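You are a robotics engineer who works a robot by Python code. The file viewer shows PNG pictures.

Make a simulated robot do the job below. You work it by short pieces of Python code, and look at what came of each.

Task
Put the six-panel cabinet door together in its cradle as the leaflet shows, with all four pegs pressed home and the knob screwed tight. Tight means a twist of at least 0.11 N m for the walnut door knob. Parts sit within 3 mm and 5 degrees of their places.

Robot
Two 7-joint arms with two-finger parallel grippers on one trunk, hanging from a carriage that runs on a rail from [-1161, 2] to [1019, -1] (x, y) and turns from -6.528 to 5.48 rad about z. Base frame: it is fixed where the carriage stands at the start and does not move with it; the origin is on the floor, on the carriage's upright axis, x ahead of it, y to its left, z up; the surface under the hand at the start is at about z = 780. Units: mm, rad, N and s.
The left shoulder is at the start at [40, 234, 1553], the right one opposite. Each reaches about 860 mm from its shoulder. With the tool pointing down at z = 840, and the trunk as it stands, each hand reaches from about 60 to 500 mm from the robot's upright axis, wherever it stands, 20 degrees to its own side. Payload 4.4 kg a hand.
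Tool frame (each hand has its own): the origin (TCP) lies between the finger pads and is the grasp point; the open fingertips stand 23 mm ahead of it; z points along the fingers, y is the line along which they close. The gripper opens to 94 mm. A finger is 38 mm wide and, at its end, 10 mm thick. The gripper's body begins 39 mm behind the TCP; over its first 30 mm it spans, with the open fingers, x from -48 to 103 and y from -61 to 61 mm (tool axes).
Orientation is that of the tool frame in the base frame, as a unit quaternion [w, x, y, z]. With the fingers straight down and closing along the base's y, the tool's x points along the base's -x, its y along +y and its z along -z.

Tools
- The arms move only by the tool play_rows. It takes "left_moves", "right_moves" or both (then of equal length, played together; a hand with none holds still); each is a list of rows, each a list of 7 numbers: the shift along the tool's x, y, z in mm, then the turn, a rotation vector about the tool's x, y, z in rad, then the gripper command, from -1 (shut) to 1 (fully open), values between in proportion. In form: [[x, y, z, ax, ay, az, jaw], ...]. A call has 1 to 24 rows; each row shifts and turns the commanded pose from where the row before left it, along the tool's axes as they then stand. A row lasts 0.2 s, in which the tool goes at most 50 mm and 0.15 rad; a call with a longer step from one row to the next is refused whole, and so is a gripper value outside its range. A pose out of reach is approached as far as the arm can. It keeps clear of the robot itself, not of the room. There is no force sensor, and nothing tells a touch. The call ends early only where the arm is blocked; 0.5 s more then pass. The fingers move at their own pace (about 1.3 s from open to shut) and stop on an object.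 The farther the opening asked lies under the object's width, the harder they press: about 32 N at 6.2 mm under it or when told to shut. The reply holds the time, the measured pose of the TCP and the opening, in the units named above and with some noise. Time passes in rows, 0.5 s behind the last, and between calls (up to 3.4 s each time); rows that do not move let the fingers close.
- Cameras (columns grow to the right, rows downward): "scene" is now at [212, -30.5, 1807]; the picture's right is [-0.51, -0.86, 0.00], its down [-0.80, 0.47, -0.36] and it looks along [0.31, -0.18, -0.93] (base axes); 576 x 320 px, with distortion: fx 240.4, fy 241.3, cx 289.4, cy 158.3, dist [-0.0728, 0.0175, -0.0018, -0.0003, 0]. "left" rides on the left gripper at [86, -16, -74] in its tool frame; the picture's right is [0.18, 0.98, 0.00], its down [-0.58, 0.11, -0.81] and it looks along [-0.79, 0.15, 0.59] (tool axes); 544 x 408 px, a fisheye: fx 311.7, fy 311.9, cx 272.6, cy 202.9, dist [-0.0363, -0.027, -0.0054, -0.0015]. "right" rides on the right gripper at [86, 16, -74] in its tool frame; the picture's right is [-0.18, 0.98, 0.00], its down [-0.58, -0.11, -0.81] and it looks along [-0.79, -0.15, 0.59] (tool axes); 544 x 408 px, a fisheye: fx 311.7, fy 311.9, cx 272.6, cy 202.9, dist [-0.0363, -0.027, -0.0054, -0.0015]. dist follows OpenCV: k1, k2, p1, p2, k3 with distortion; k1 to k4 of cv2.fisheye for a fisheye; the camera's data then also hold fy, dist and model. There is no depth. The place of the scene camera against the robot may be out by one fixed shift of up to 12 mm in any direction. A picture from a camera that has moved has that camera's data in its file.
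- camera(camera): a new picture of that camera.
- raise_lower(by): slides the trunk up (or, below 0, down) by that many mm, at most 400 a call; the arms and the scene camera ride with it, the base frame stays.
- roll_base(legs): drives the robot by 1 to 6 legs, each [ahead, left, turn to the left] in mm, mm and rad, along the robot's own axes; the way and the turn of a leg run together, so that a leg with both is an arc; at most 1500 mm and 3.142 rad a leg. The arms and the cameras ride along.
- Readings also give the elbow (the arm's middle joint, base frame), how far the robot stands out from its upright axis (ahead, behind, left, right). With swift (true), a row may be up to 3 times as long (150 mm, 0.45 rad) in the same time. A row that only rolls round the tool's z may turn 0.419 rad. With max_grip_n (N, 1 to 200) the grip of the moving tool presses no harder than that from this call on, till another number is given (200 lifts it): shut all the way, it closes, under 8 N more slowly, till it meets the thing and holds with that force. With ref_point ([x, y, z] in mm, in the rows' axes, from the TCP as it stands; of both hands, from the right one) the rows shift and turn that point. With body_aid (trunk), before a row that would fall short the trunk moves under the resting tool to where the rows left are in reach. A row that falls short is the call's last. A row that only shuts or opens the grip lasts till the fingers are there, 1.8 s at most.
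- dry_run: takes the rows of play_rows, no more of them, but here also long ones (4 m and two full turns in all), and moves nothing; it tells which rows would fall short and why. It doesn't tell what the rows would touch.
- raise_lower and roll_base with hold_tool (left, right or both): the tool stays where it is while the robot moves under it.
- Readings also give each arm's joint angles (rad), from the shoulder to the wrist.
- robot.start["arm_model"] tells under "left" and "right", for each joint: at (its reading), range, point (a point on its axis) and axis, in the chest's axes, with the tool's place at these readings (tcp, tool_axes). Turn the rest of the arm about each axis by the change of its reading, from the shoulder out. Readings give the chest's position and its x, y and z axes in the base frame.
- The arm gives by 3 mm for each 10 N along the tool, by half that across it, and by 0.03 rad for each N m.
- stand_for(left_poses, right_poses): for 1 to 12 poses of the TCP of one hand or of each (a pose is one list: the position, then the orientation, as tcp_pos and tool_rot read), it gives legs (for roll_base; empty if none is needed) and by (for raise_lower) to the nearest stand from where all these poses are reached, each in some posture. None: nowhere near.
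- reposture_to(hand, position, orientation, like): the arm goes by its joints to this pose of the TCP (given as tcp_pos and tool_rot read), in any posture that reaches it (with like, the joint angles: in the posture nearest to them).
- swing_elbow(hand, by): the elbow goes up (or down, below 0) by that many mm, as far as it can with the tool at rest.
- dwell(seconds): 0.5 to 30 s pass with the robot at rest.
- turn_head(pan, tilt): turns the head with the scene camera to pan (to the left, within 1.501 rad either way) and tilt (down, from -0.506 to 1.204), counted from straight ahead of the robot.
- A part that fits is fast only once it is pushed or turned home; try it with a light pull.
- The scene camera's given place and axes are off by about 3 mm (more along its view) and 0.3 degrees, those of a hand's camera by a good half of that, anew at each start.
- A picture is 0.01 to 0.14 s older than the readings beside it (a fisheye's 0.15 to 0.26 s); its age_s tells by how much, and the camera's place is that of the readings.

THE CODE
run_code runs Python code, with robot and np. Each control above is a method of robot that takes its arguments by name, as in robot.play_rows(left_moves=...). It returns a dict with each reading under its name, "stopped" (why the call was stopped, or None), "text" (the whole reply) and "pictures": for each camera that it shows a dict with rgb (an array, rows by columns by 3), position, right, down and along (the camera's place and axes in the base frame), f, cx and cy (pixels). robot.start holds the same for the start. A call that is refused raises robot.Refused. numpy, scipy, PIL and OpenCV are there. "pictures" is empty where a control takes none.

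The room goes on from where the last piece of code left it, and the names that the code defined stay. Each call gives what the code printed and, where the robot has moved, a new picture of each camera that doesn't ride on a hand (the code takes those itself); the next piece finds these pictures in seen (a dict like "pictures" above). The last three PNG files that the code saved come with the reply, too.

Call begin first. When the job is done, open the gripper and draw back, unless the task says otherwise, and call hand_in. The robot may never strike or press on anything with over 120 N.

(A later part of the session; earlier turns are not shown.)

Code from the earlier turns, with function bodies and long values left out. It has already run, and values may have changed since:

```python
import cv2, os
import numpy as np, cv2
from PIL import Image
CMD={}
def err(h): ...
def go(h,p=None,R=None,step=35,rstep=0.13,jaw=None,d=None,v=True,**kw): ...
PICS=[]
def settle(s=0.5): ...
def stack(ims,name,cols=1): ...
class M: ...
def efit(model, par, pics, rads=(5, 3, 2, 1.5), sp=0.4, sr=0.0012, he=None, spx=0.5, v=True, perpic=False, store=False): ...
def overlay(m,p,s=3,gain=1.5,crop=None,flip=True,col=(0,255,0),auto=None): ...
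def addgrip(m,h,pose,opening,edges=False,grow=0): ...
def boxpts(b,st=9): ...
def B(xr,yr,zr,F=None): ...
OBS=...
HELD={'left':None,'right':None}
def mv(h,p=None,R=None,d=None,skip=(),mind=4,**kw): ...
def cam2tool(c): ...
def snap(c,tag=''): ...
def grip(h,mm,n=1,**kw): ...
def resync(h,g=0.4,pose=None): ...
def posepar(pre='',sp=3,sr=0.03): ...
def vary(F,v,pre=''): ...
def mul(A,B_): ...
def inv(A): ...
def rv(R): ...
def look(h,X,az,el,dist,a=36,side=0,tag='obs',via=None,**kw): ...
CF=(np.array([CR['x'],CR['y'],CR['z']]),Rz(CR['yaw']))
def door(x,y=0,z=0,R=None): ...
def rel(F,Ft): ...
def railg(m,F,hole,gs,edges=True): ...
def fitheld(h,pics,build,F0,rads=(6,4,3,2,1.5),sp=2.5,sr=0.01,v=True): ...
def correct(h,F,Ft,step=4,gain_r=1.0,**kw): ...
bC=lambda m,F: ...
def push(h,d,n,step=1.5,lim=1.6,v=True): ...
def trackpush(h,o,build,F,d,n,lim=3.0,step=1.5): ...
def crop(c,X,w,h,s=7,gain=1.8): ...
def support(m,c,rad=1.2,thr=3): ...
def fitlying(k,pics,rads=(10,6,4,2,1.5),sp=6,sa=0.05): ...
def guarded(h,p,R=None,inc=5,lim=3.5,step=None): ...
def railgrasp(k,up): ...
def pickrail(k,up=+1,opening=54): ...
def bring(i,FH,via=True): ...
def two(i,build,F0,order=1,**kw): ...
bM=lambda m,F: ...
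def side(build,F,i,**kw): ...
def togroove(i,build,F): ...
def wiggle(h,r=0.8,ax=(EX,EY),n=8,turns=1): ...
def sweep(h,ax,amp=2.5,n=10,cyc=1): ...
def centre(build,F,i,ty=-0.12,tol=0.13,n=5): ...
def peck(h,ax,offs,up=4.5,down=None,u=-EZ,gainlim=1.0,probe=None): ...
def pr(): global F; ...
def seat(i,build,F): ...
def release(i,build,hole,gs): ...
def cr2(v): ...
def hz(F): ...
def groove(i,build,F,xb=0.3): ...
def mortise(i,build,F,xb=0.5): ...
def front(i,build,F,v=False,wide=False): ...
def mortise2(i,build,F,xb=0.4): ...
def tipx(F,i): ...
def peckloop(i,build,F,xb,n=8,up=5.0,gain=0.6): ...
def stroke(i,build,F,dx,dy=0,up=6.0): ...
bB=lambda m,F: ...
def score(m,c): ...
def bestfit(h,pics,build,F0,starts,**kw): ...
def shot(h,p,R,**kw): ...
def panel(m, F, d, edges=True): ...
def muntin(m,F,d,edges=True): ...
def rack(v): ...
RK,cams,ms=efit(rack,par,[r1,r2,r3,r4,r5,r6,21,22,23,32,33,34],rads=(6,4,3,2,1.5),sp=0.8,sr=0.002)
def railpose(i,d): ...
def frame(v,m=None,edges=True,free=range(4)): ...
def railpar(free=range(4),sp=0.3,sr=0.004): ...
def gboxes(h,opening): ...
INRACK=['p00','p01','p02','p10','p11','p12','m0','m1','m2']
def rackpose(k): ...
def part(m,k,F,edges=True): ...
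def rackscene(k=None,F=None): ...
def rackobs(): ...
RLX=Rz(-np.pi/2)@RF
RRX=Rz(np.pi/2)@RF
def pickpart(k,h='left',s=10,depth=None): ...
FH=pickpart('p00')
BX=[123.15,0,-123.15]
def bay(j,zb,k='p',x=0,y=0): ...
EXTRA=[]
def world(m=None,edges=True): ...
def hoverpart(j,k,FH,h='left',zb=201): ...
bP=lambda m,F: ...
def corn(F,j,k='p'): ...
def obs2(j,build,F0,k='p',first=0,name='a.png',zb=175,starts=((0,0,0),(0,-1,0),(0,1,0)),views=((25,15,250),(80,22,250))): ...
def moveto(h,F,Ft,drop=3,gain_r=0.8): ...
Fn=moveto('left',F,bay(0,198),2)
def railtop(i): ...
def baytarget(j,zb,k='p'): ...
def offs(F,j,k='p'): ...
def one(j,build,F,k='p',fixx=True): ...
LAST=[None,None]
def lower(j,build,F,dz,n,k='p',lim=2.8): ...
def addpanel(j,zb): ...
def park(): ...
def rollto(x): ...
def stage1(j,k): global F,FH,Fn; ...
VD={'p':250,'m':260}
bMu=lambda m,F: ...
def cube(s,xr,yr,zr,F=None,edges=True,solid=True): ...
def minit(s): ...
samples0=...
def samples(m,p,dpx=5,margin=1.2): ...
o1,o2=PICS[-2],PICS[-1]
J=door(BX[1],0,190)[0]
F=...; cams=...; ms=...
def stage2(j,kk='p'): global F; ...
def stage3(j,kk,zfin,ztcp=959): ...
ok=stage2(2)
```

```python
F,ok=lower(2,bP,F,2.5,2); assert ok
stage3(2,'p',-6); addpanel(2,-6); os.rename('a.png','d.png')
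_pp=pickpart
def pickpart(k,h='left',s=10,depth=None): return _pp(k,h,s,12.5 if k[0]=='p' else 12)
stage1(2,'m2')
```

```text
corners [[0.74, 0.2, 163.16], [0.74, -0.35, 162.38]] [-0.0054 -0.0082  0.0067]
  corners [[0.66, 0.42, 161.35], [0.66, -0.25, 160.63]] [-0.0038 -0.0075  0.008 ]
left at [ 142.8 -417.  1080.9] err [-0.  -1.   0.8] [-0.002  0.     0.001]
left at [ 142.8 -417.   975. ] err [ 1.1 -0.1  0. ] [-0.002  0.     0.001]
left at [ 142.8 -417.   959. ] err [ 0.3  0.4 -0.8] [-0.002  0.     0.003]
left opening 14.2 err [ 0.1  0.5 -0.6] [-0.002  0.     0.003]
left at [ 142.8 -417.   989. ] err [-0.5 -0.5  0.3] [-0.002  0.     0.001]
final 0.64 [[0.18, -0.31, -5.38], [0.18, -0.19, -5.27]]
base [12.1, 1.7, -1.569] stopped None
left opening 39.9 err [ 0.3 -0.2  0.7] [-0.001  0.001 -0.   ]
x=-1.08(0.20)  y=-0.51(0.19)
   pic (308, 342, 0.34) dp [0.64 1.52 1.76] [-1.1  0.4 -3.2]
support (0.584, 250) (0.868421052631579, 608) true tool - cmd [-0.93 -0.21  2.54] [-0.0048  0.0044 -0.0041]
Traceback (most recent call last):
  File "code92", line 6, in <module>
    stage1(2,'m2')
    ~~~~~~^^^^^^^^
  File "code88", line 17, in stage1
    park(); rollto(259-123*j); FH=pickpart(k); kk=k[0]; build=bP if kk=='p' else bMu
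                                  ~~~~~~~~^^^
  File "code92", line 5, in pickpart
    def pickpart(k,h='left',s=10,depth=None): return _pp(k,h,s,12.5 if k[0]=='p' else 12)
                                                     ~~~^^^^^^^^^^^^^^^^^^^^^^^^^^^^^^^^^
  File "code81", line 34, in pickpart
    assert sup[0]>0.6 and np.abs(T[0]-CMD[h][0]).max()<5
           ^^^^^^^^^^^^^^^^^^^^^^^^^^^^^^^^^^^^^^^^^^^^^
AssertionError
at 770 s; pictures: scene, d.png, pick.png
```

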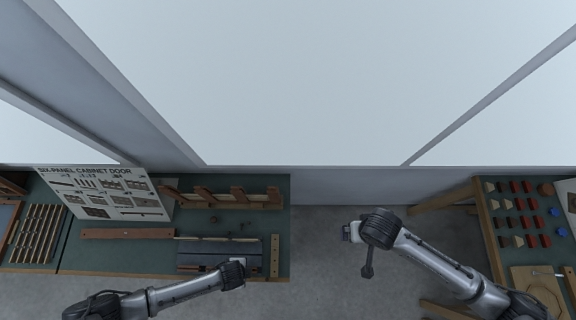

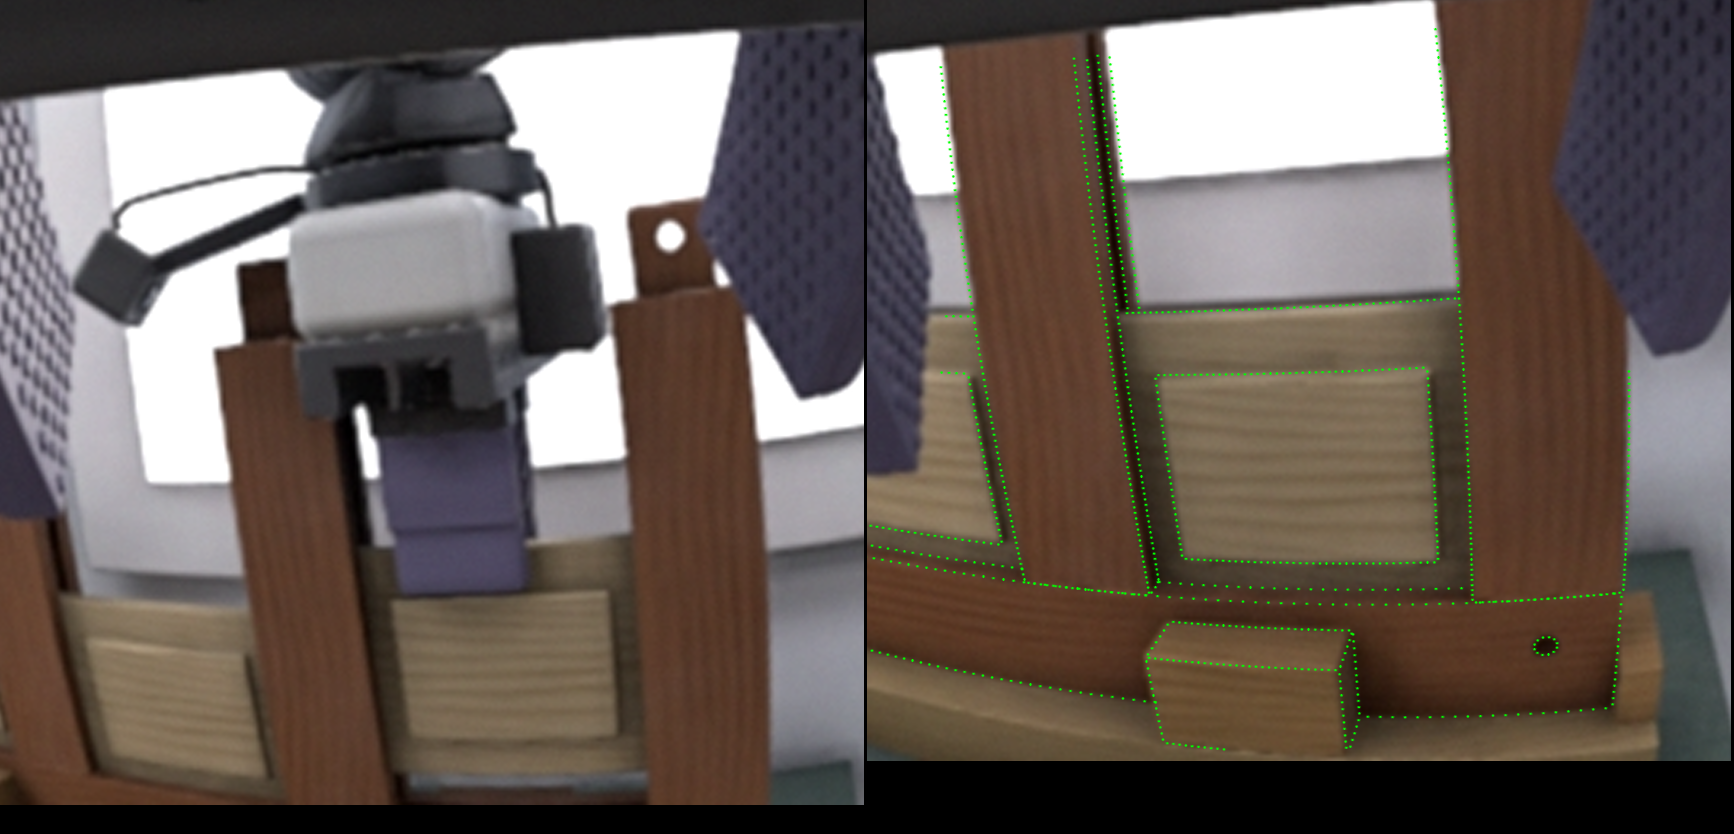

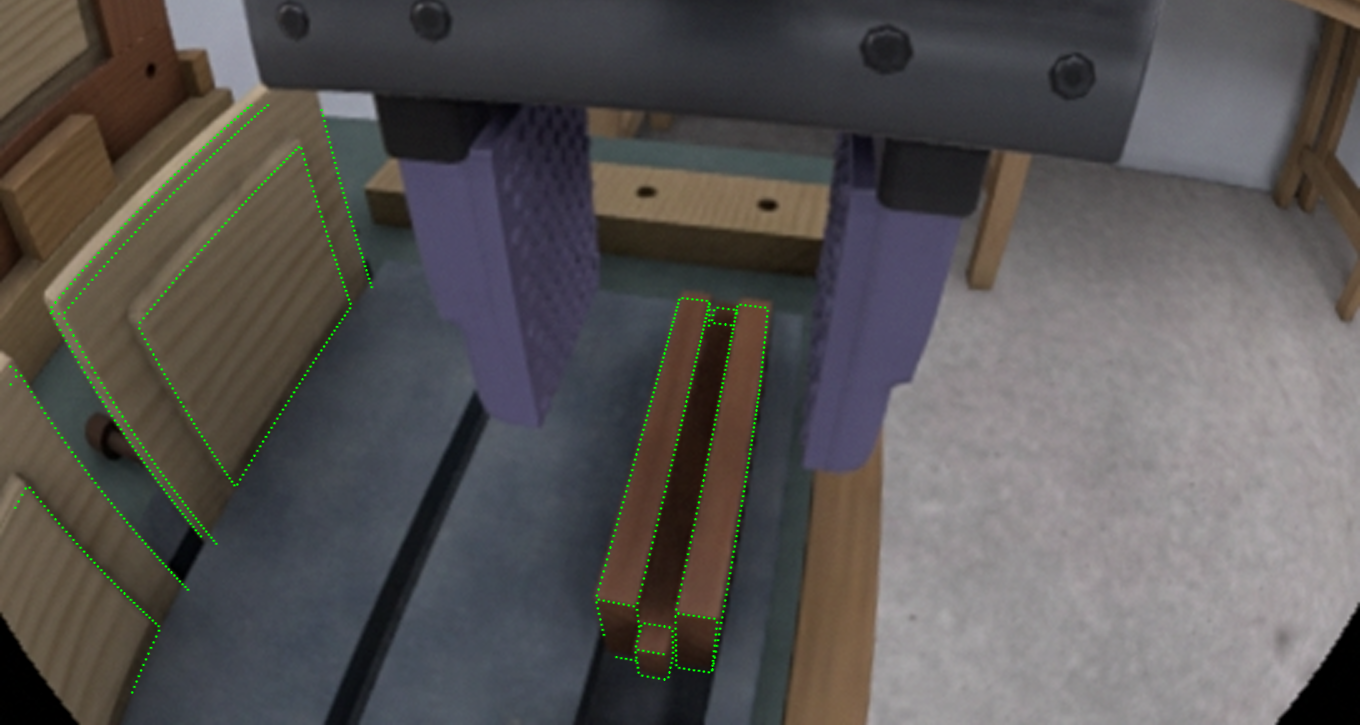

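```python
def pickpart(k,h='left',s=10):
    Rg=RLX if h=='left' else RRX; isp=k[0]=='p'; depth=12.5 if isp else 12; F=rackpose(k)
    g=F[0]+Rg[:,0]*s+[0,0,23-depth]
    if np.linalg.norm(CMD[h][0]-g)>45: mv(h,[g[0],g[1],960],Rg,v=False); resync(h,0.5); grip(h,26 if isp else 40)
    mv(h,g+[0,0,40],v=False); settle(); p=snap(h,'pick'+k)
    def model(v): return rackscene(k,(F[0]+[v['x'],v['y'],0],F[1]))
    res=[]
    for rads in [(3,2.5,2,1.5,1.5),(4.5,3,2,1.5,1.5),(7,5,3,2,1.5)]:
        v,cams,ms=efit(model,dict(x=(0,.5),y=(0,.3)),[p],rads=rads,sp=1.0,sr=0.002,v=False); res.append((score(ms[0],cams[0]),v,cams,ms))
    print([round(r[0],2) for r in res]); sc,v,cams,ms=max(res,key=lambda t:t[0]); F=(F[0]+[v['x'],v['y'],0],F[1]); g=g+[v['x'],v['y'],0]
    m=part(M(),k,F); m.box=ms[0].box; sup=support(m,cams[0]); T=cam2tool(cams[0])
    print('support',sup,support(ms[0],cams[0]),'true tool - cmd',np.round(T[0]-CMD[h][0],2),np.round(rv(T[1]@Rg.T),4))
    Image.fromarray(overlay(ms[0],cams[0],2.0,1.3,(0,0,544,290))).save('pick.png')
    assert sup[0]>0.6 and np.abs(T[0]-CMD[h][0]).max()<5
    resync(h,1.0,T); go(h,g+[0,0,depth+5],Rg,v=False,step=12); guarded(h,g,inc=5)
    r=grip(h,0); assert (3<r[h+'_opening']<7.5) if isp else (19<r[h+'_opening']<23.5)
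    INRACK.remove(k); rackobs()
    guarded(h,g+[0,0,20],inc=7); FHp=mul(inv((g,Rg)),F)
    HELD[h]=FHp[0]+boxpts(((-48,48),(-5,5),(-82,0)) if isp else ((-48,48),(-11,11),(-30,0)))@FHp[1].T
    go(h,[g[0],g[1],990],v=False); return FHp
def stage1(j,k,prk=True):
    global FH,F,Fn
    if prk: park(); rollto(259-123*j)
    FH=pickpart(k); kk=k[0]; build=bP if kk=='p' else bMu
    tp=hoverpart(j,kk,FH); J=door(BX[j],0,190)[0]
    o1=look('right',J,25,15,VD[kk],mind=12); o2=look('right',J,80,22,VD[kk],mind=12)
    F,cams,ms=bestfit('left',[o1,o2],build,mul(CMD['left'],FH),[(0,0,0),(0,-1.5,1),(0,1.5,1),(1.5,0,1),(-1.5,0,1)],rads=(5,4,3,2,1.5),sr=0.007,sp=1.5)
    print(np.round(offs(F,j,kk),2).tolist(),np.round(rv(F[1]@CF[1].T),4))
    stack([overlay(m,c,3.6,1.3,auto=(J+[0,0,20 if kk=='p' else 0],115,105 if kk=='p' else 80)) for m,c in zip(ms,cams)],'a.png',2)
stage1(2,'m2',False)
```

```text
[np.float64(0.65), np.float64(0.65), np.float64(0.72)]
support (0.872093023255814, 258) (0.9026402640264026, 606) true tool - cmd [-1.11 -0.33 -0.36] [-0.0008  0.0031 -0.0015]
left at [ 191.3 -152.4  824.7] err [0.4 0.5 1.6] [-0.002  0.002 -0.002]
left opening 21.0 err [0.1 0.4 1.7] [-0.002 -0.006 -0.002]
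left at [ 191.3 -152.4  844.7] err [ 1.1 -0.5 -0.9] [-0.004 -0.006 -0.002]
left cmd [ 144.7 -417.8 1092.2] err [-1.3 -0.4  0.2] [-0.001 -0.002  0.002] open 20.9
scores [(np.float64(0.63), [-124.4, -0.0, 232.5]), (np.float64(0.63), [-124.3, -0.2, 232.5]), (np.float64(0.63), [-124.3, -0.1, 232.5]), (np.float64(0.63), [-124.4, -0.1, 232.5]), (np.float64(0.62), [-124.4, -0.1, 232.4])]
[[-0.93, -0.54, 203.06], [-0.93, -0.34, 202.5]] [-0.0031 -0.0059 -0.001 ]
at 787 s; pictures: scene, pick.png, a.png
```

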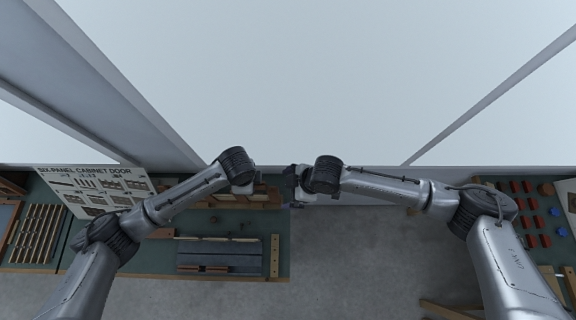

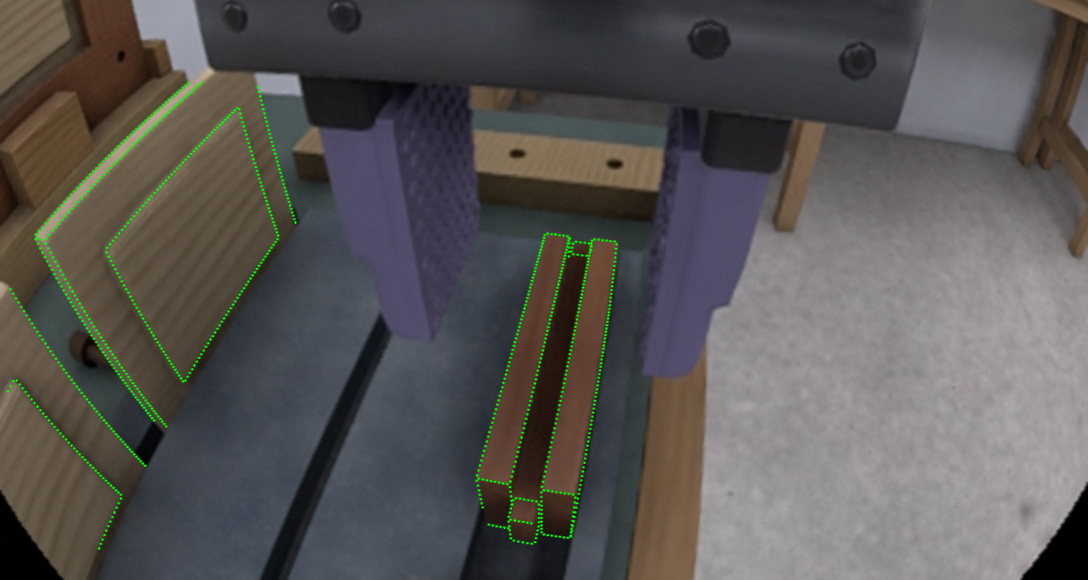

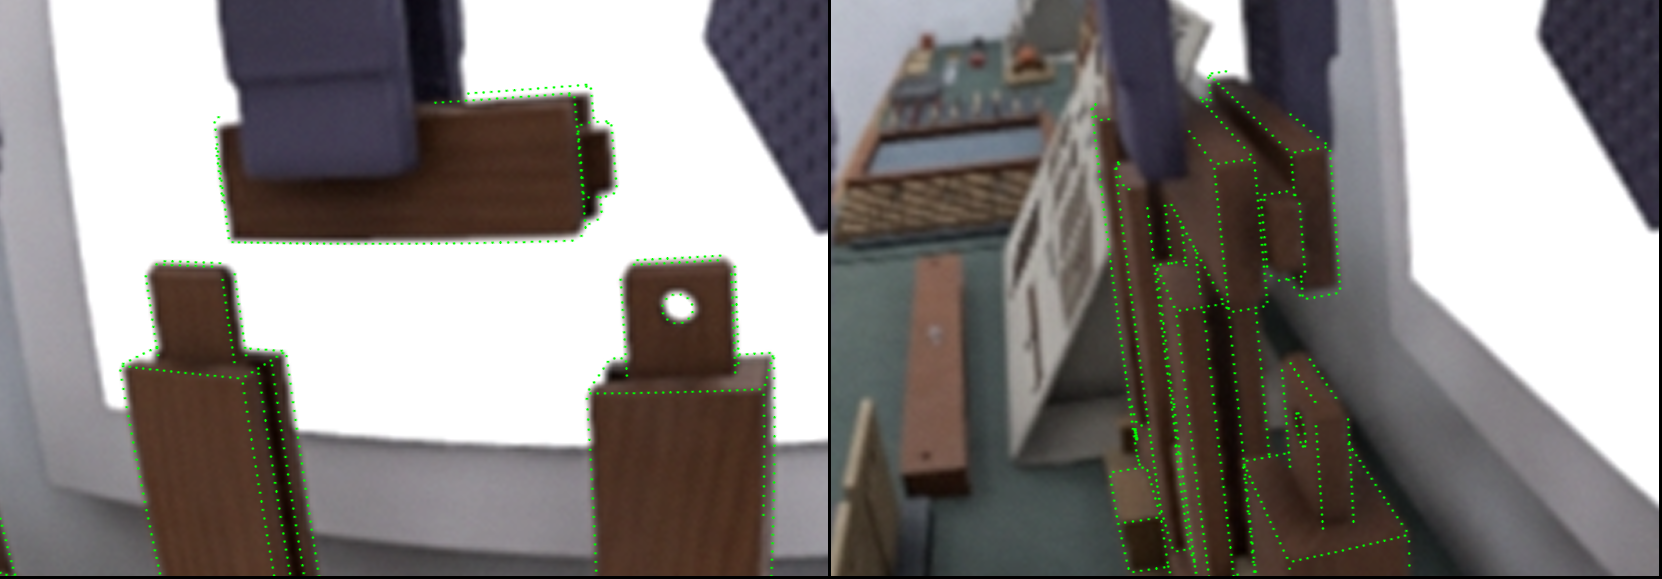

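```python
o1,o2=PICS[-2],PICS[-1]
def mod(v_,p):
    d=dict(RK); d.update(mh=v_['mh'],mz=v_['mz'],mw=v_['mw'],ml=v_['ml']); m=world(); muntin(m,vary(F,v_),d); addgrip(m,'left',p['tools']['left'],p['opens']['left'],grow=3); return m
par=posepar('',1,0.005); par.update(mh=(28.5,1.5),mz=(7,.5),mw=(84,.5),ml=(6,.5)); par['z']=(-1,1)
v_,cams,ms=efit(mod,par,[o1,o2],rads=(3,2,1.5,1.5),sp=1.2,sr=0.003,perpic=True); J=door(BX[2],0,190)[0]
stack([overlay(m,c,3.6,1.3,auto=(J,115,80)) for m,c in zip(ms,cams)],'a.png',2); Fm=vary(F,v_)
Fp=door(BX[0]+1.5,-1.2,282.6)
def mod2(v2,p):
    d=dict(RK); d.update(ph=v2['ph'],pw=v2['pw'],fe=0); m=frame({},None,True,()); panel(m,vary(Fp,v2),d); addgrip(m,'left',p['tools']['left'],p['opens']['left'],grow=3); return m
par=posepar('',1,0.005); par.update(ph=(82.5,1.5),pw=(96.5,1))
v2,cams,ms=efit(mod2,par,[263,264],rads=(3,2,1.5,1.5),sp=1.2,sr=0.003,perpic=True)
```

```text
x=0.09(0.20)  y=0.02(0.20)  z=-1.42(0.21)  a=-0.0005(0.0043)  b=0.0035(0.0031)  c=0.0012(0.0033)  mh=27.72(0.21)  mz=7.03(0.22)  mw=83.68(0.29)  ml=5.83(0.22)
   pic (310, 515, 0.15) dp [ 1.45 -0.33  0.44] [-0.3  0.4 -0.4]
   pic (311, 319, 0.34) dp [-1.71  1.63  1.14] [-1.6 -2.1 -0.7]
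x=-0.12(0.28)  y=-0.11(0.29)  z=0.91(0.39)  a=-0.0020(0.0033)  b=0.0007(0.0032)  c=0.0024(0.0031)  ph=83.04(0.42)  pw=95.86(0.35)
   pic (263, 357, 0.18) dp [0.43 0.12 0.11] [-1.7 -1.1 -0.6]
   pic (264, 239, 0.26) dp [ 0.29  0.02 -0.3 ] [ 1.7 -1.  -0.4]
at 787 s; pictures: a.png
```

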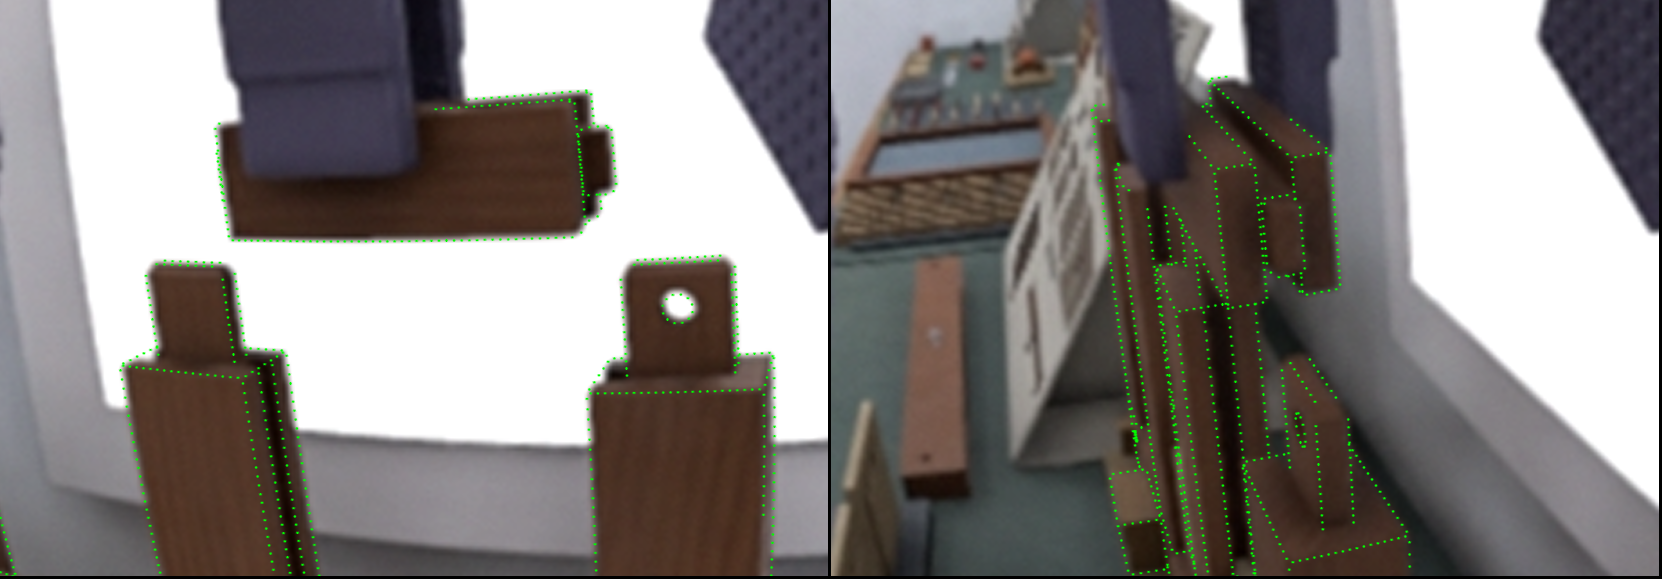

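```python
RK.update(mh=28.0,mz=7.0,ph=83.2,fm=14.7,mw=83.9,ml=5.9); EXTRA.clear()
for k in list(OBS):
    if k.startswith('dp'): del OBS[k]
for j in range(3): addpanel(j,-6.6)
F=Fm
def stage2(j,kk='p'):
    global F
    build=bP if kk=='p' else bMu; J=door(BX[j],0,190)[0]; zb=172
    Fn=moveto('left',F,baytarget(j,198,kk),2)
    guarded('left',CMD['left'][0]+[0,0,zb+1-198],inc=5,lim=2.8); F=(Fn[0]+[0,0,zb+1-198],Fn[1])
    o2=look('right',J,80,22,VD[kk],mind=10); o1=look('right',J,25,15,VD[kk],mind=10)
    F,cams,ms=bestfit('left',[o1,o2],build,F,[(0,0,0),(0,-1,1),(0,1,1)],rads=(4,3,2,1.5,1.5),sr=0.005,sp=1.0); print(np.round(offs(F,j,kk),2).tolist(),np.round(rv(F[1]@CF[1].T),4))
    stack([overlay(m,c,3.6,1.3,auto=(J,115,80)) for m,c in zip(ms,cams)],'b.png',2)
    for t in range(3):
        o=offs(F,j,kk)
        if np.abs(o[:,1]).max()<0.42 and abs(o[0,0])<(0.7 if kk=='p' else 0.3): break
        F=moveto('left',F,baytarget(j,zb,kk),3,0.7); settle()
        vs=[(25,15,VD[kk]),(80,22,VD[kk])][::1 if t%2==0 else -1]
        ps=[look('right',J,*v,mind=10) for v in vs]
        F,cams,ms=fitheld('left',ps,build,F,rads=(4,3,2,1.5,1.5),sr=0.005,sp=1.0,v=False); print(' ',np.round(offs(F,j,kk),2).tolist(),np.round(rv(F[1]@CF[1].T),4))
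    look('right',J,80,22,VD[kk],mind=10)
    F,ok=lower(j,build,F,2.5,5 if kk=='p' else 7,kk)
    Image.fromarray(overlay(LAST[1],LAST[0],5,1.4,auto=(J,100,90))).save('c.png'); print(ok,err('left')); return ok
ok=stage2(2,'m')
```

```text
left at [ 145.7 -417.5 1062. ] err [-0.5  0.3 -0. ] [ 0.008  0.006 -0.001]
scores [(np.float64(0.73), [-122.3, 0.5, 201.2]), (np.float64(0.73), [-122.3, 0.7, 201.2]), (np.float64(0.73), [-122.3, 0.6, 201.2])]
[[0.93, 0.06, 173.1], [0.93, 0.38, 173.27]] [-0.      0.0018 -0.0022]
  [[-0.25, 0.11, 171.89], [-0.25, 0.47, 172.18]] [ 0.0002  0.003  -0.0026]
  [[0.14, -0.52, 171.75], [0.14, -0.14, 171.63]] [ 0.0004 -0.0012 -0.0028]
  [[0.22, -0.57, 171.73], [0.22, -0.56, 171.72]] [ 0.0006 -0.0001  0.001 ]
  corners [[0.31, -0.51, 171.21], [0.31, -0.62, 171.26]] [0.0004 0.0006 0.0023]
  corners [[0.33, -0.3, 168.28], [0.33, -0.53, 168.26]] [ 0.0002 -0.0001  0.0035]
  corners [[0.32, -0.32, 166.1], [0.32, -0.64, 166.18]] [-0.      0.0008  0.0044]
  corners [[0.36, -0.24, 163.88], [0.36, -0.55, 163.92]] [-0.0001  0.0004  0.0043]
  corners [[0.34, -0.11, 160.55], [0.34, -0.46, 160.65]] [-0.0003  0.001   0.0047]
  corners [[0.32, -0.07, 157.2], [0.32, -0.44, 157.25]] [-0.0001  0.0005  0.0049]
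  corners [[0.29, 0.17, 154.94], [0.29, -0.28, 154.98]] [0.0001 0.0004 0.0058]
True (array([-1.3,  0.2,  2. ]), array([0.006, 0.001, 0.001]))
at 814 s; pictures: scene, b.png, c.png
```

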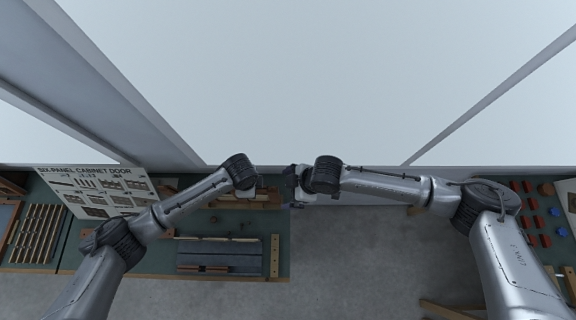

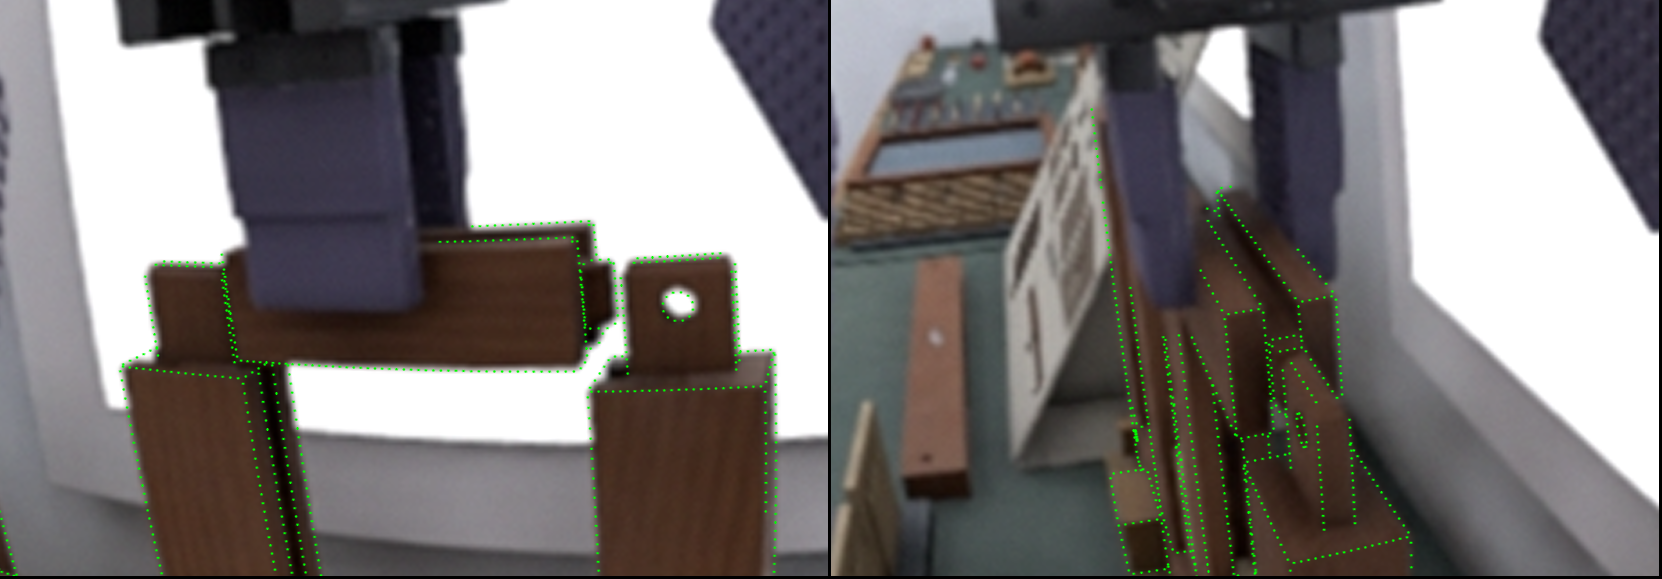

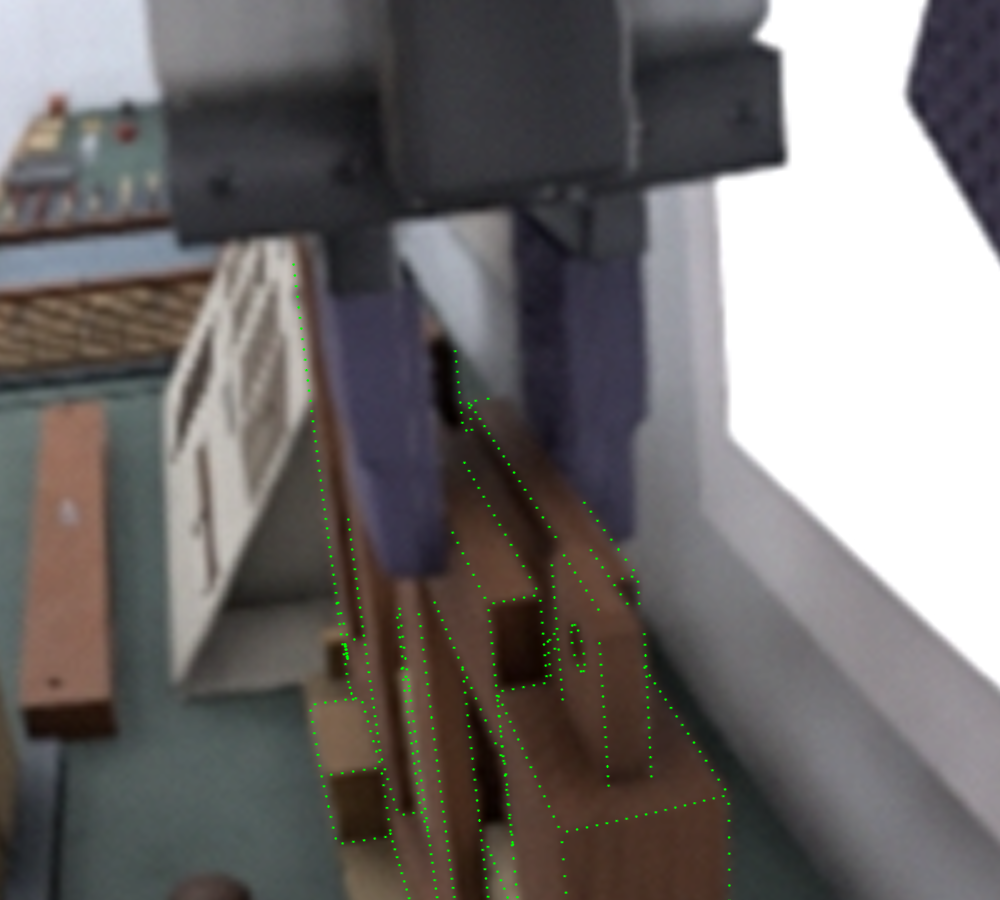

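```python
def finalfit(j,kk,zfin,c):
    build=bP if kk=='p' else bMu; F0=bay(j,zfin,kk); res=[]
    for dz in (0,3,7):
        par=posepar('',1.2,0.005); par['y']=(0,.1); par['z']=(dz,1.5); par['a']=(0,.002); par['c']=(0,.002)
        v_,cams,ms=efit(lambda v_:build(world(),vary(F0,v_)),par,[c],rads=(4,3,2,1.5),sp=1.2,sr=0.003,v=False); m=build(M(),vary(F0,v_)); m.box=ms[0].box
        res.append((score(m,cams[0]),vary(F0,v_),cams,ms))
    sc,Ff,cams,ms=max(res,key=lambda t:t[0]); print('final',round(sc,2),np.round(offs(Ff,j,kk),2).tolist()); return Ff,cams,ms
def stage3(j,kk,zfin):
    JV=door(BX[j]+15,0,140)[0]; dz=offs(F,j,kk)[:,2].mean()-zfin; zt=CMD['left'][0][2]-dz; print('TCP target z',zt); assert zt>956
    look('right',JV,18,8,300,a=38,mind=12); x,y=CMD['left'][0][:2]
    guarded('left',CMD['left'][0]+[0,0,-15],inc=5,lim=2.8)
    guarded('left',[x,y,zt+11],inc=8,lim=3.2)
    try: guarded('left',[x,y,zt-1.0],inc=2,lim=2.6)
    except RuntimeError as e: print(e)
    a=snap('right')
    grip('left',14 if kk=='p' else 32); settle(); HELD['left']=None
    guarded('left',CMD['left'][0]+[0,0,30],inc=10); go('left',[x,y,max(1095,CMD['left'][0][2])],step=25,v=False)
    X=door(BX[j],0,zfin+(45 if kk=='p' else 15))[0]; c=look('right',X,15,20,250,mind=12)
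    Ff,cams,ms=finalfit(j,kk,zfin,c)
    stack([crop(a,JV,135,110,3.2,1.4),overlay(ms[0],cams[0],3.2,1.5,auto=(X,135,110))],'a.png',2); return offs(Ff,j,kk)[:,2].mean()
def addmuntin(j,zb=69.6):
    EXTRA.append(lambda m,e:muntin(m,bay(j,zb,'m'),RK,e)); OBS['dm%d'%j]=B((-42,42),(-11,11),(-28,0),bay(j,zb,'m'))
zf=stage3(2,'m',69.6)
```

```text
TCP target z 958.3049262511946
left at [ 144.8 -417.6 1028.7] err [-1.2  1.9 -1. ] [0.006 0.001 0.001]
left at [ 144.8 -417.6  969.3] err [ 0.1  0.5 -0. ] [0.006 0.001 0.001]
left at [ 144.8 -417.6  957.3] err [0.5 0.7 0.8] [0.006 0.001 0.001]
left opening 31.7 err [ 0.4  0.4 -0. ] [ 0.008 -0.001 -0.003]
left at [ 144.8 -417.6  987.3] err [ 1.   1.  -0.3] [ 0.006  0.001 -0.001]
final 0.85 [[1.26, -0.24, 69.71], [1.26, -0.14, 69.8]]
at 833 s; pictures: scene, a.png
```

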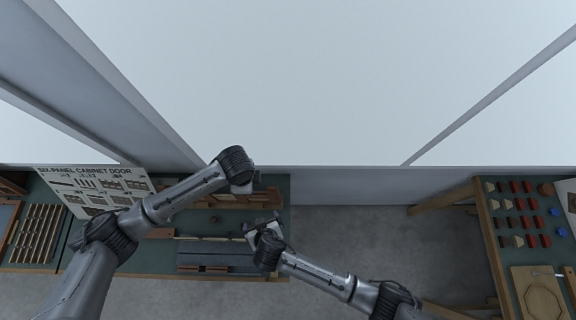

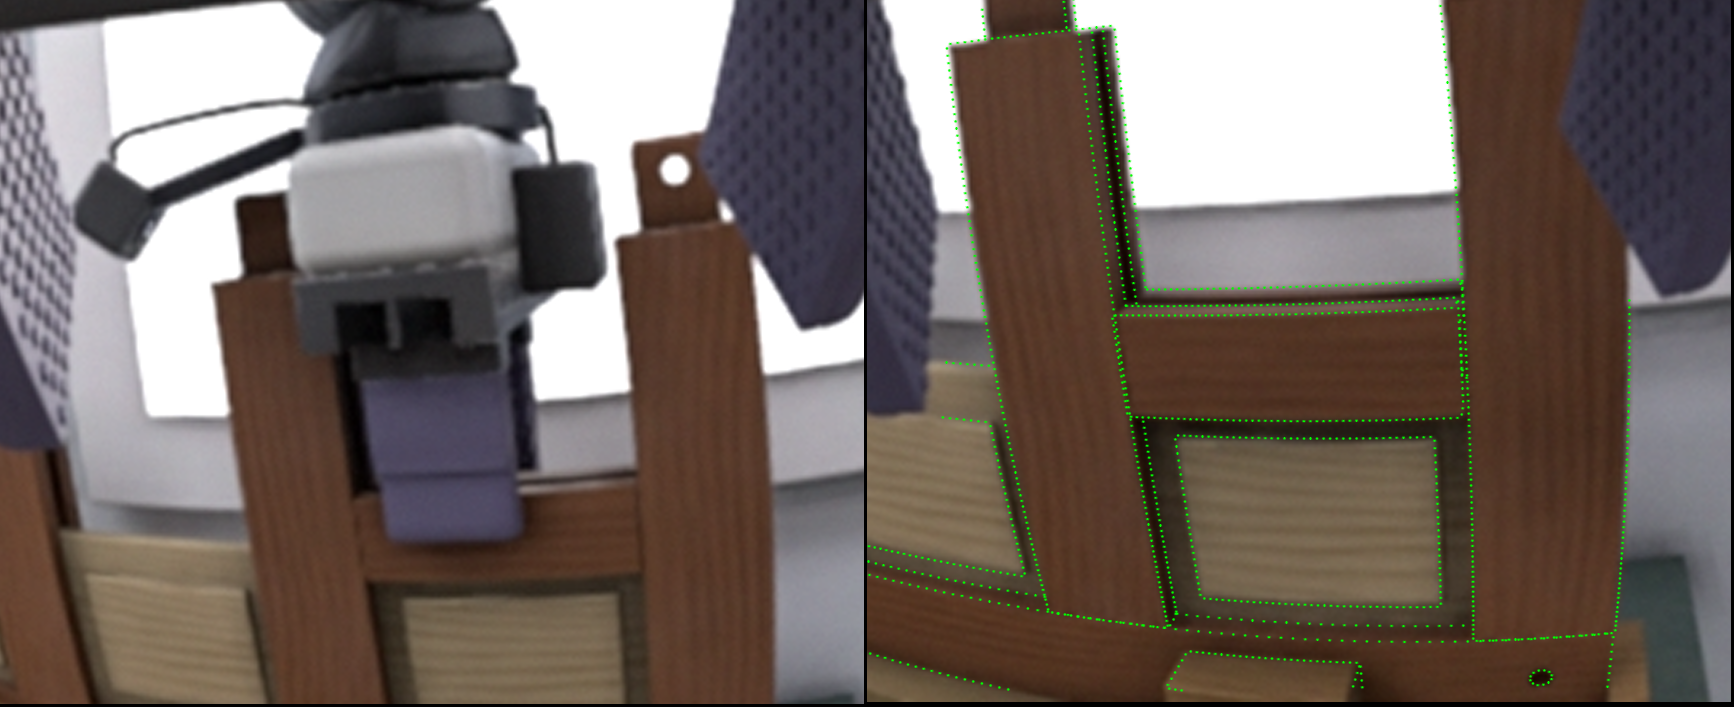

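```python
addmuntin(2)
import time
print(INRACK, list(OBS.keys()))
import inspect
stage1(1,'m1')
```

```text
['p10', 'p11', 'p12', 'm0', 'm1'] ['table', 'wall', 'window', 'leaflet', 'leafback', 'cradle', 'blockL', 'blockR', 'stile', 'rack', 'rails', 'knob', 'peg1', 'peg2', 'peg3', 'pegblock', 'nextbench', 'rail0', 'rail1', 'rail2', 'rail3', 'ten0', 'ten1', 'ten2', 'ten3', 'rkp10', 'rkp11', 'rkp12', 'rkm0', 'rkm1', 'dp0_-6', 'dp1_-6', 'dp2_-6', 'dm2']
base [130.8, -2.1, -1.571] stopped None
left opening 39.9 err [-1.   0.4  2.1] [-0.     0.002  0.001]
[np.float64(0.64), np.float64(0.68), np.float64(0.68)]
support (0.8373015873015873, 252) (0.8780096308186196, 623) true tool - cmd [1.48 1.03 0.49] [ 0.0005  0.0033 -0.0016]
left at [ 303.5 -152.5  824.7] err [-0.5  1.2 -0.5] [-0.     0.004  0.002]
left opening 21.5 err [-0.5  1.2 -0.5] [ 0.    -0.002 -0.   ]
left at [ 303.5 -152.5  844.7] err [-1.8 -0.9  0.7] [ 0.    -0.002 -0.002]
left cmd [ 267.9 -417.9 1090.4] err [-1.2  0.5  0.1] [-0.    -0.001  0.002] open 21.4
scores [(np.float64(0.72), [0.2, -0.4, 229.5]), (np.float64(0.72), [0.2, -0.4, 229.5]), (np.float64(0.72), [0.1, -0.4, 229.5]), (np.float64(0.72), [0.1, -0.3, 229.5]), (np.float64(0.72), [0.2, -0.4, 229.5])]
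[[0.19, -0.63, 201.49], [0.19, -0.62, 201.54]] [-0.0014  0.0005 -0.0014]
at 861 s; pictures: scene, pick.png, a.png
```

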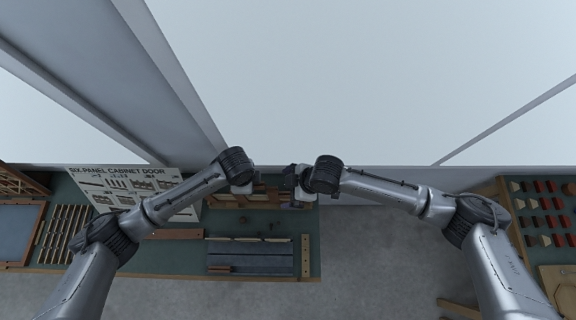

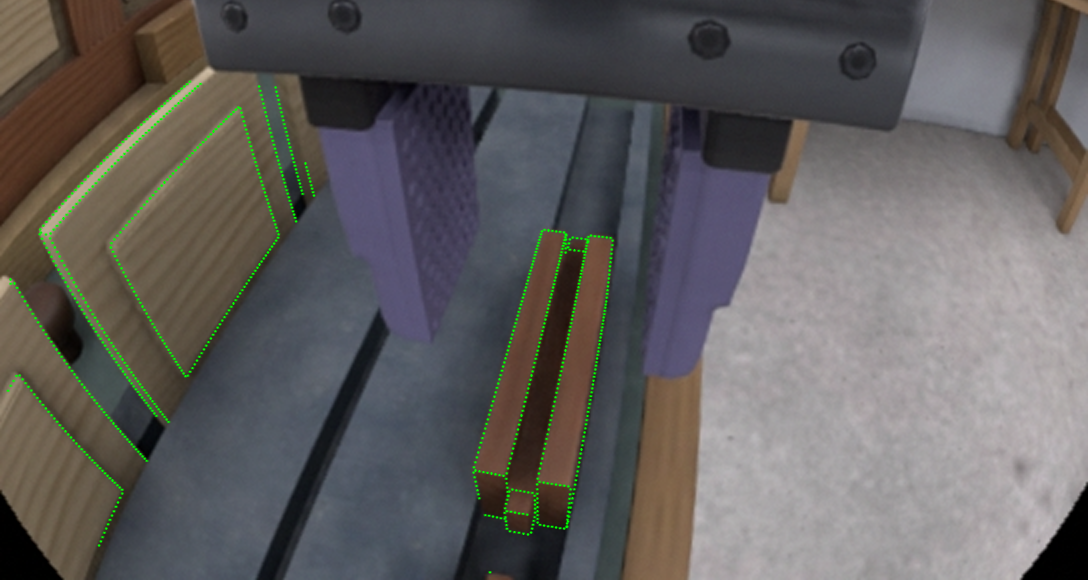

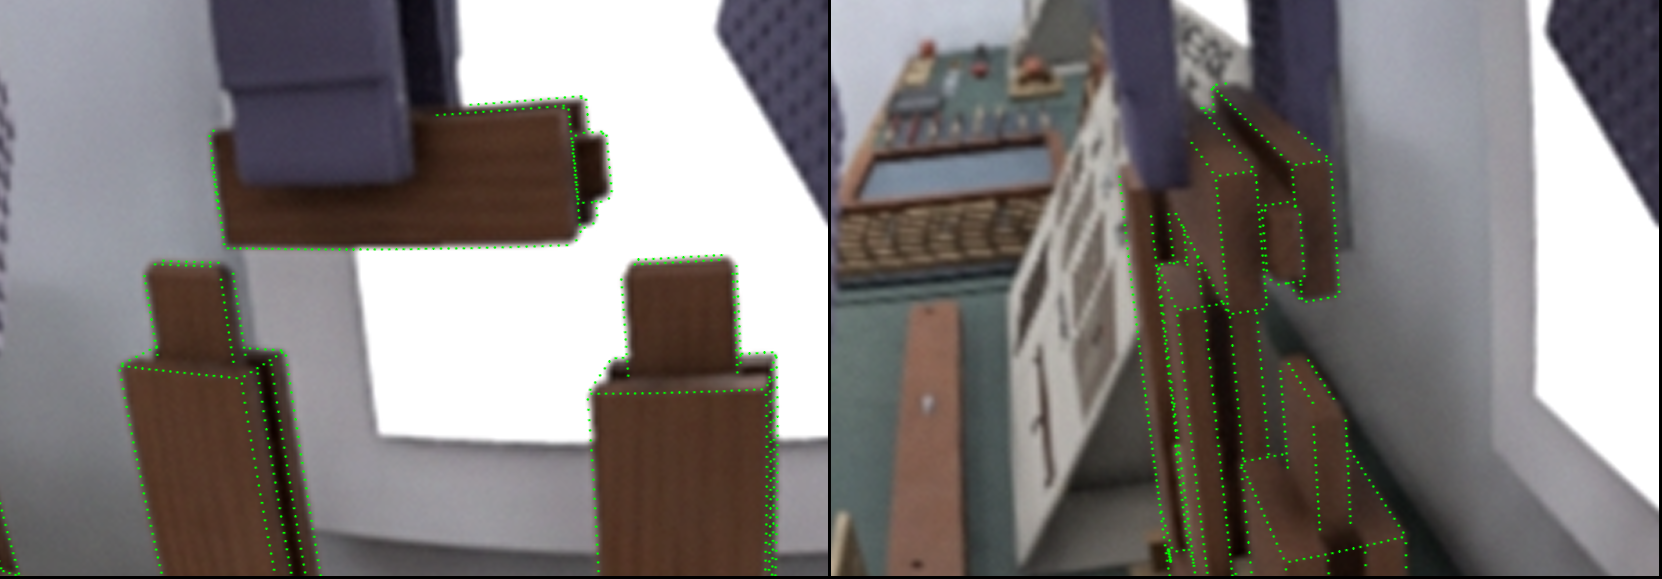

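```python
assert abs(offs(F,1,'m')[:,:2]).max()<3
ok=stage2(1,'m')
```

```text
left at [ 267.6 -417.4 1061.9] err [-0.9  0.1  0.1] [-0.001 -0.    -0.   ]
scores [(np.float64(0.75), [-0.4, -0.7, 200.3]), (np.float64(0.69), [1.5, -0.7, 200.2]), (np.float64(0.69), [1.4, -0.8, 200.1])]
[[-0.33, -0.92, 172.37], [-0.33, -0.85, 172.31]] [-0.0022 -0.0006 -0.002 ]
  [[0.8, 0.18, 172.09], [0.8, 0.31, 172.0]] [-0.0021 -0.001  -0.0027]
  [[-0.08, -0.1, 172.35], [-0.08, 0.03, 172.18]] [-0.0021 -0.0017 -0.0027]
  corners [[-0.0, -0.24, 171.55], [-0.0, -0.1, 171.51]] [-0.0025 -0.0004 -0.0028]
  corners [[0.09, -0.13, 169.44], [0.09, 0.07, 169.39]] [-0.0032 -0.0006 -0.0034]
  corners [[0.09, -0.08, 166.44], [0.09, 0.13, 166.4]] [-0.0045 -0.0004 -0.0034]
  corners [[0.1, -0.01, 163.23], [0.1, 0.18, 163.24]] [-0.0051  0.0001 -0.0033]
  corners [[0.12, 0.01, 160.24], [0.12, 0.17, 160.26]] [-0.006   0.0002 -0.0029]
  corners [[0.16, -0.14, 158.6], [0.16, 0.02, 158.64]] [-0.0067  0.0004 -0.003 ]
  corners [[0.17, -0.16, 156.28], [0.17, -0.03, 156.39]] [-0.0074  0.0012 -0.0026]
True (array([-0.7, -0. , -0.4]), array([-0.004, -0.001,  0.   ]))
at 884 s; pictures: scene, b.png, c.png
```

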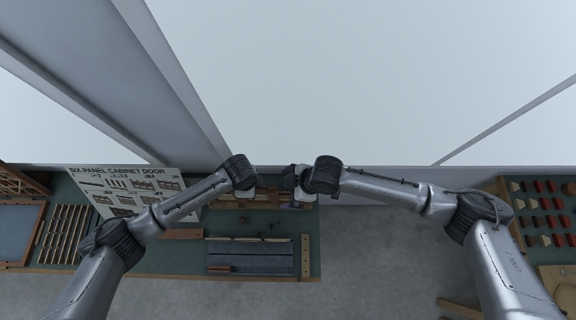

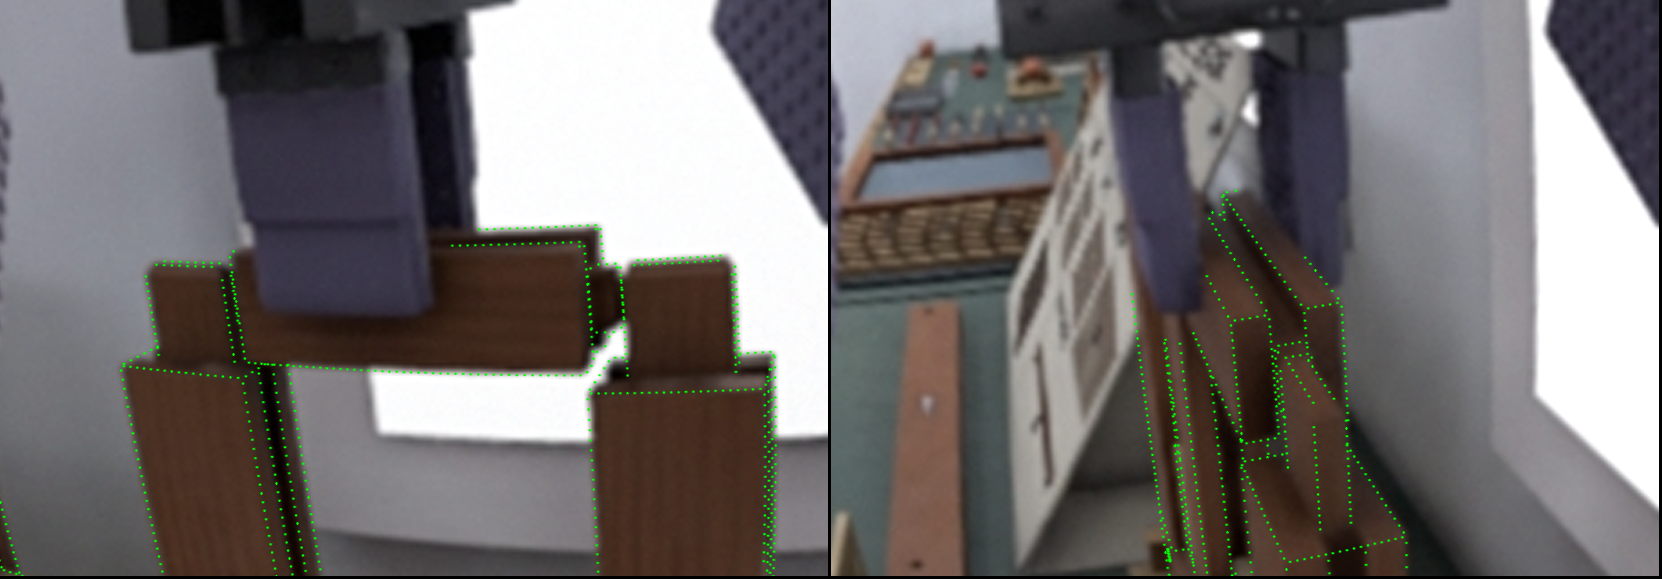

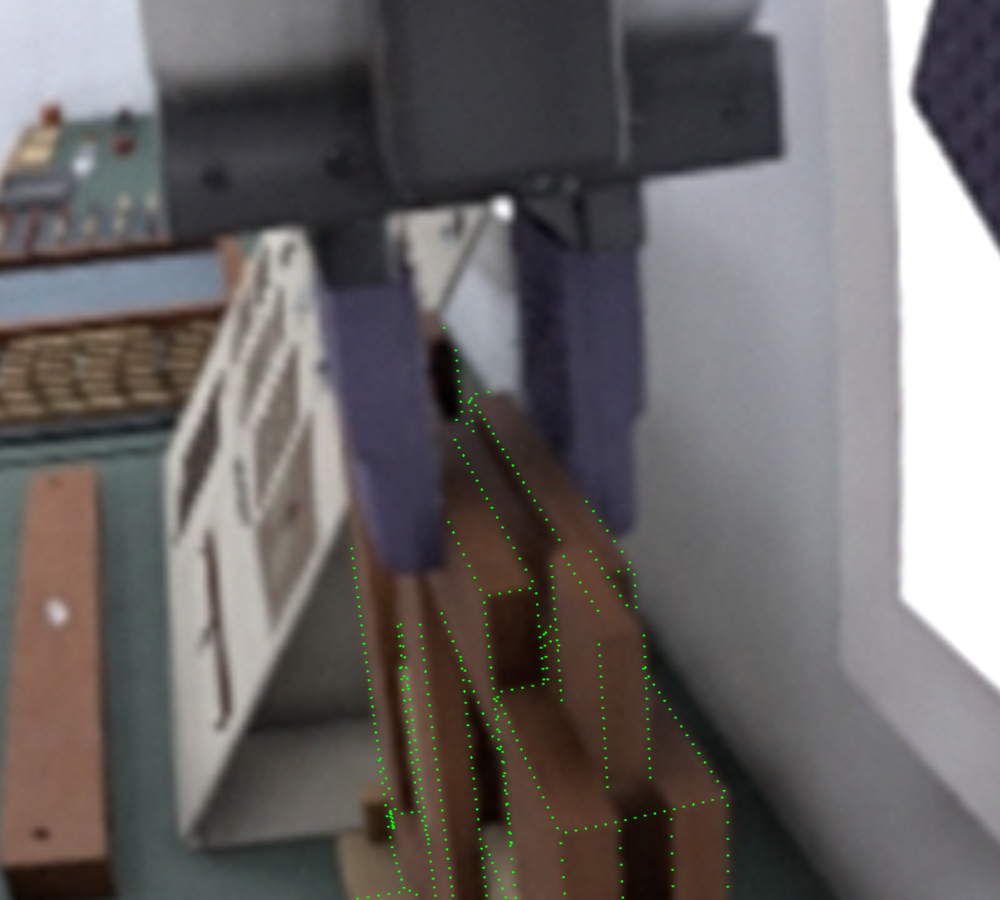

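```python
zf=stage3(1,'m',69.6); print(zf)
```

```text
TCP target z 957.2853292403771
left at [ 267.2 -416.9 1029. ] err [-0.6  0.6 -0.3] [-0.004 -0.001  0.   ]
left at [ 267.2 -416.9  968.3] err [-0.7 -0.3  0.2] [-0.004 -0.001 -0.002]
left at [ 267.2 -416.9  956.3] err [-0.7 -0.4  2.5] [-0.004 -0.001  0.   ]
left opening 32.1 err [-1.4  1.   0.9] [-0.004 -0.001  0.   ]
left at [ 267.2 -416.9  986.3] err [-1.1  0.9  0.5] [-0.004 -0.001  0.   ]
final 0.77 [[1.05, -0.1, 69.61], [1.05, -0.24, 69.66]]
69.63584505149237
at 903 s; pictures: scene, a.png
```

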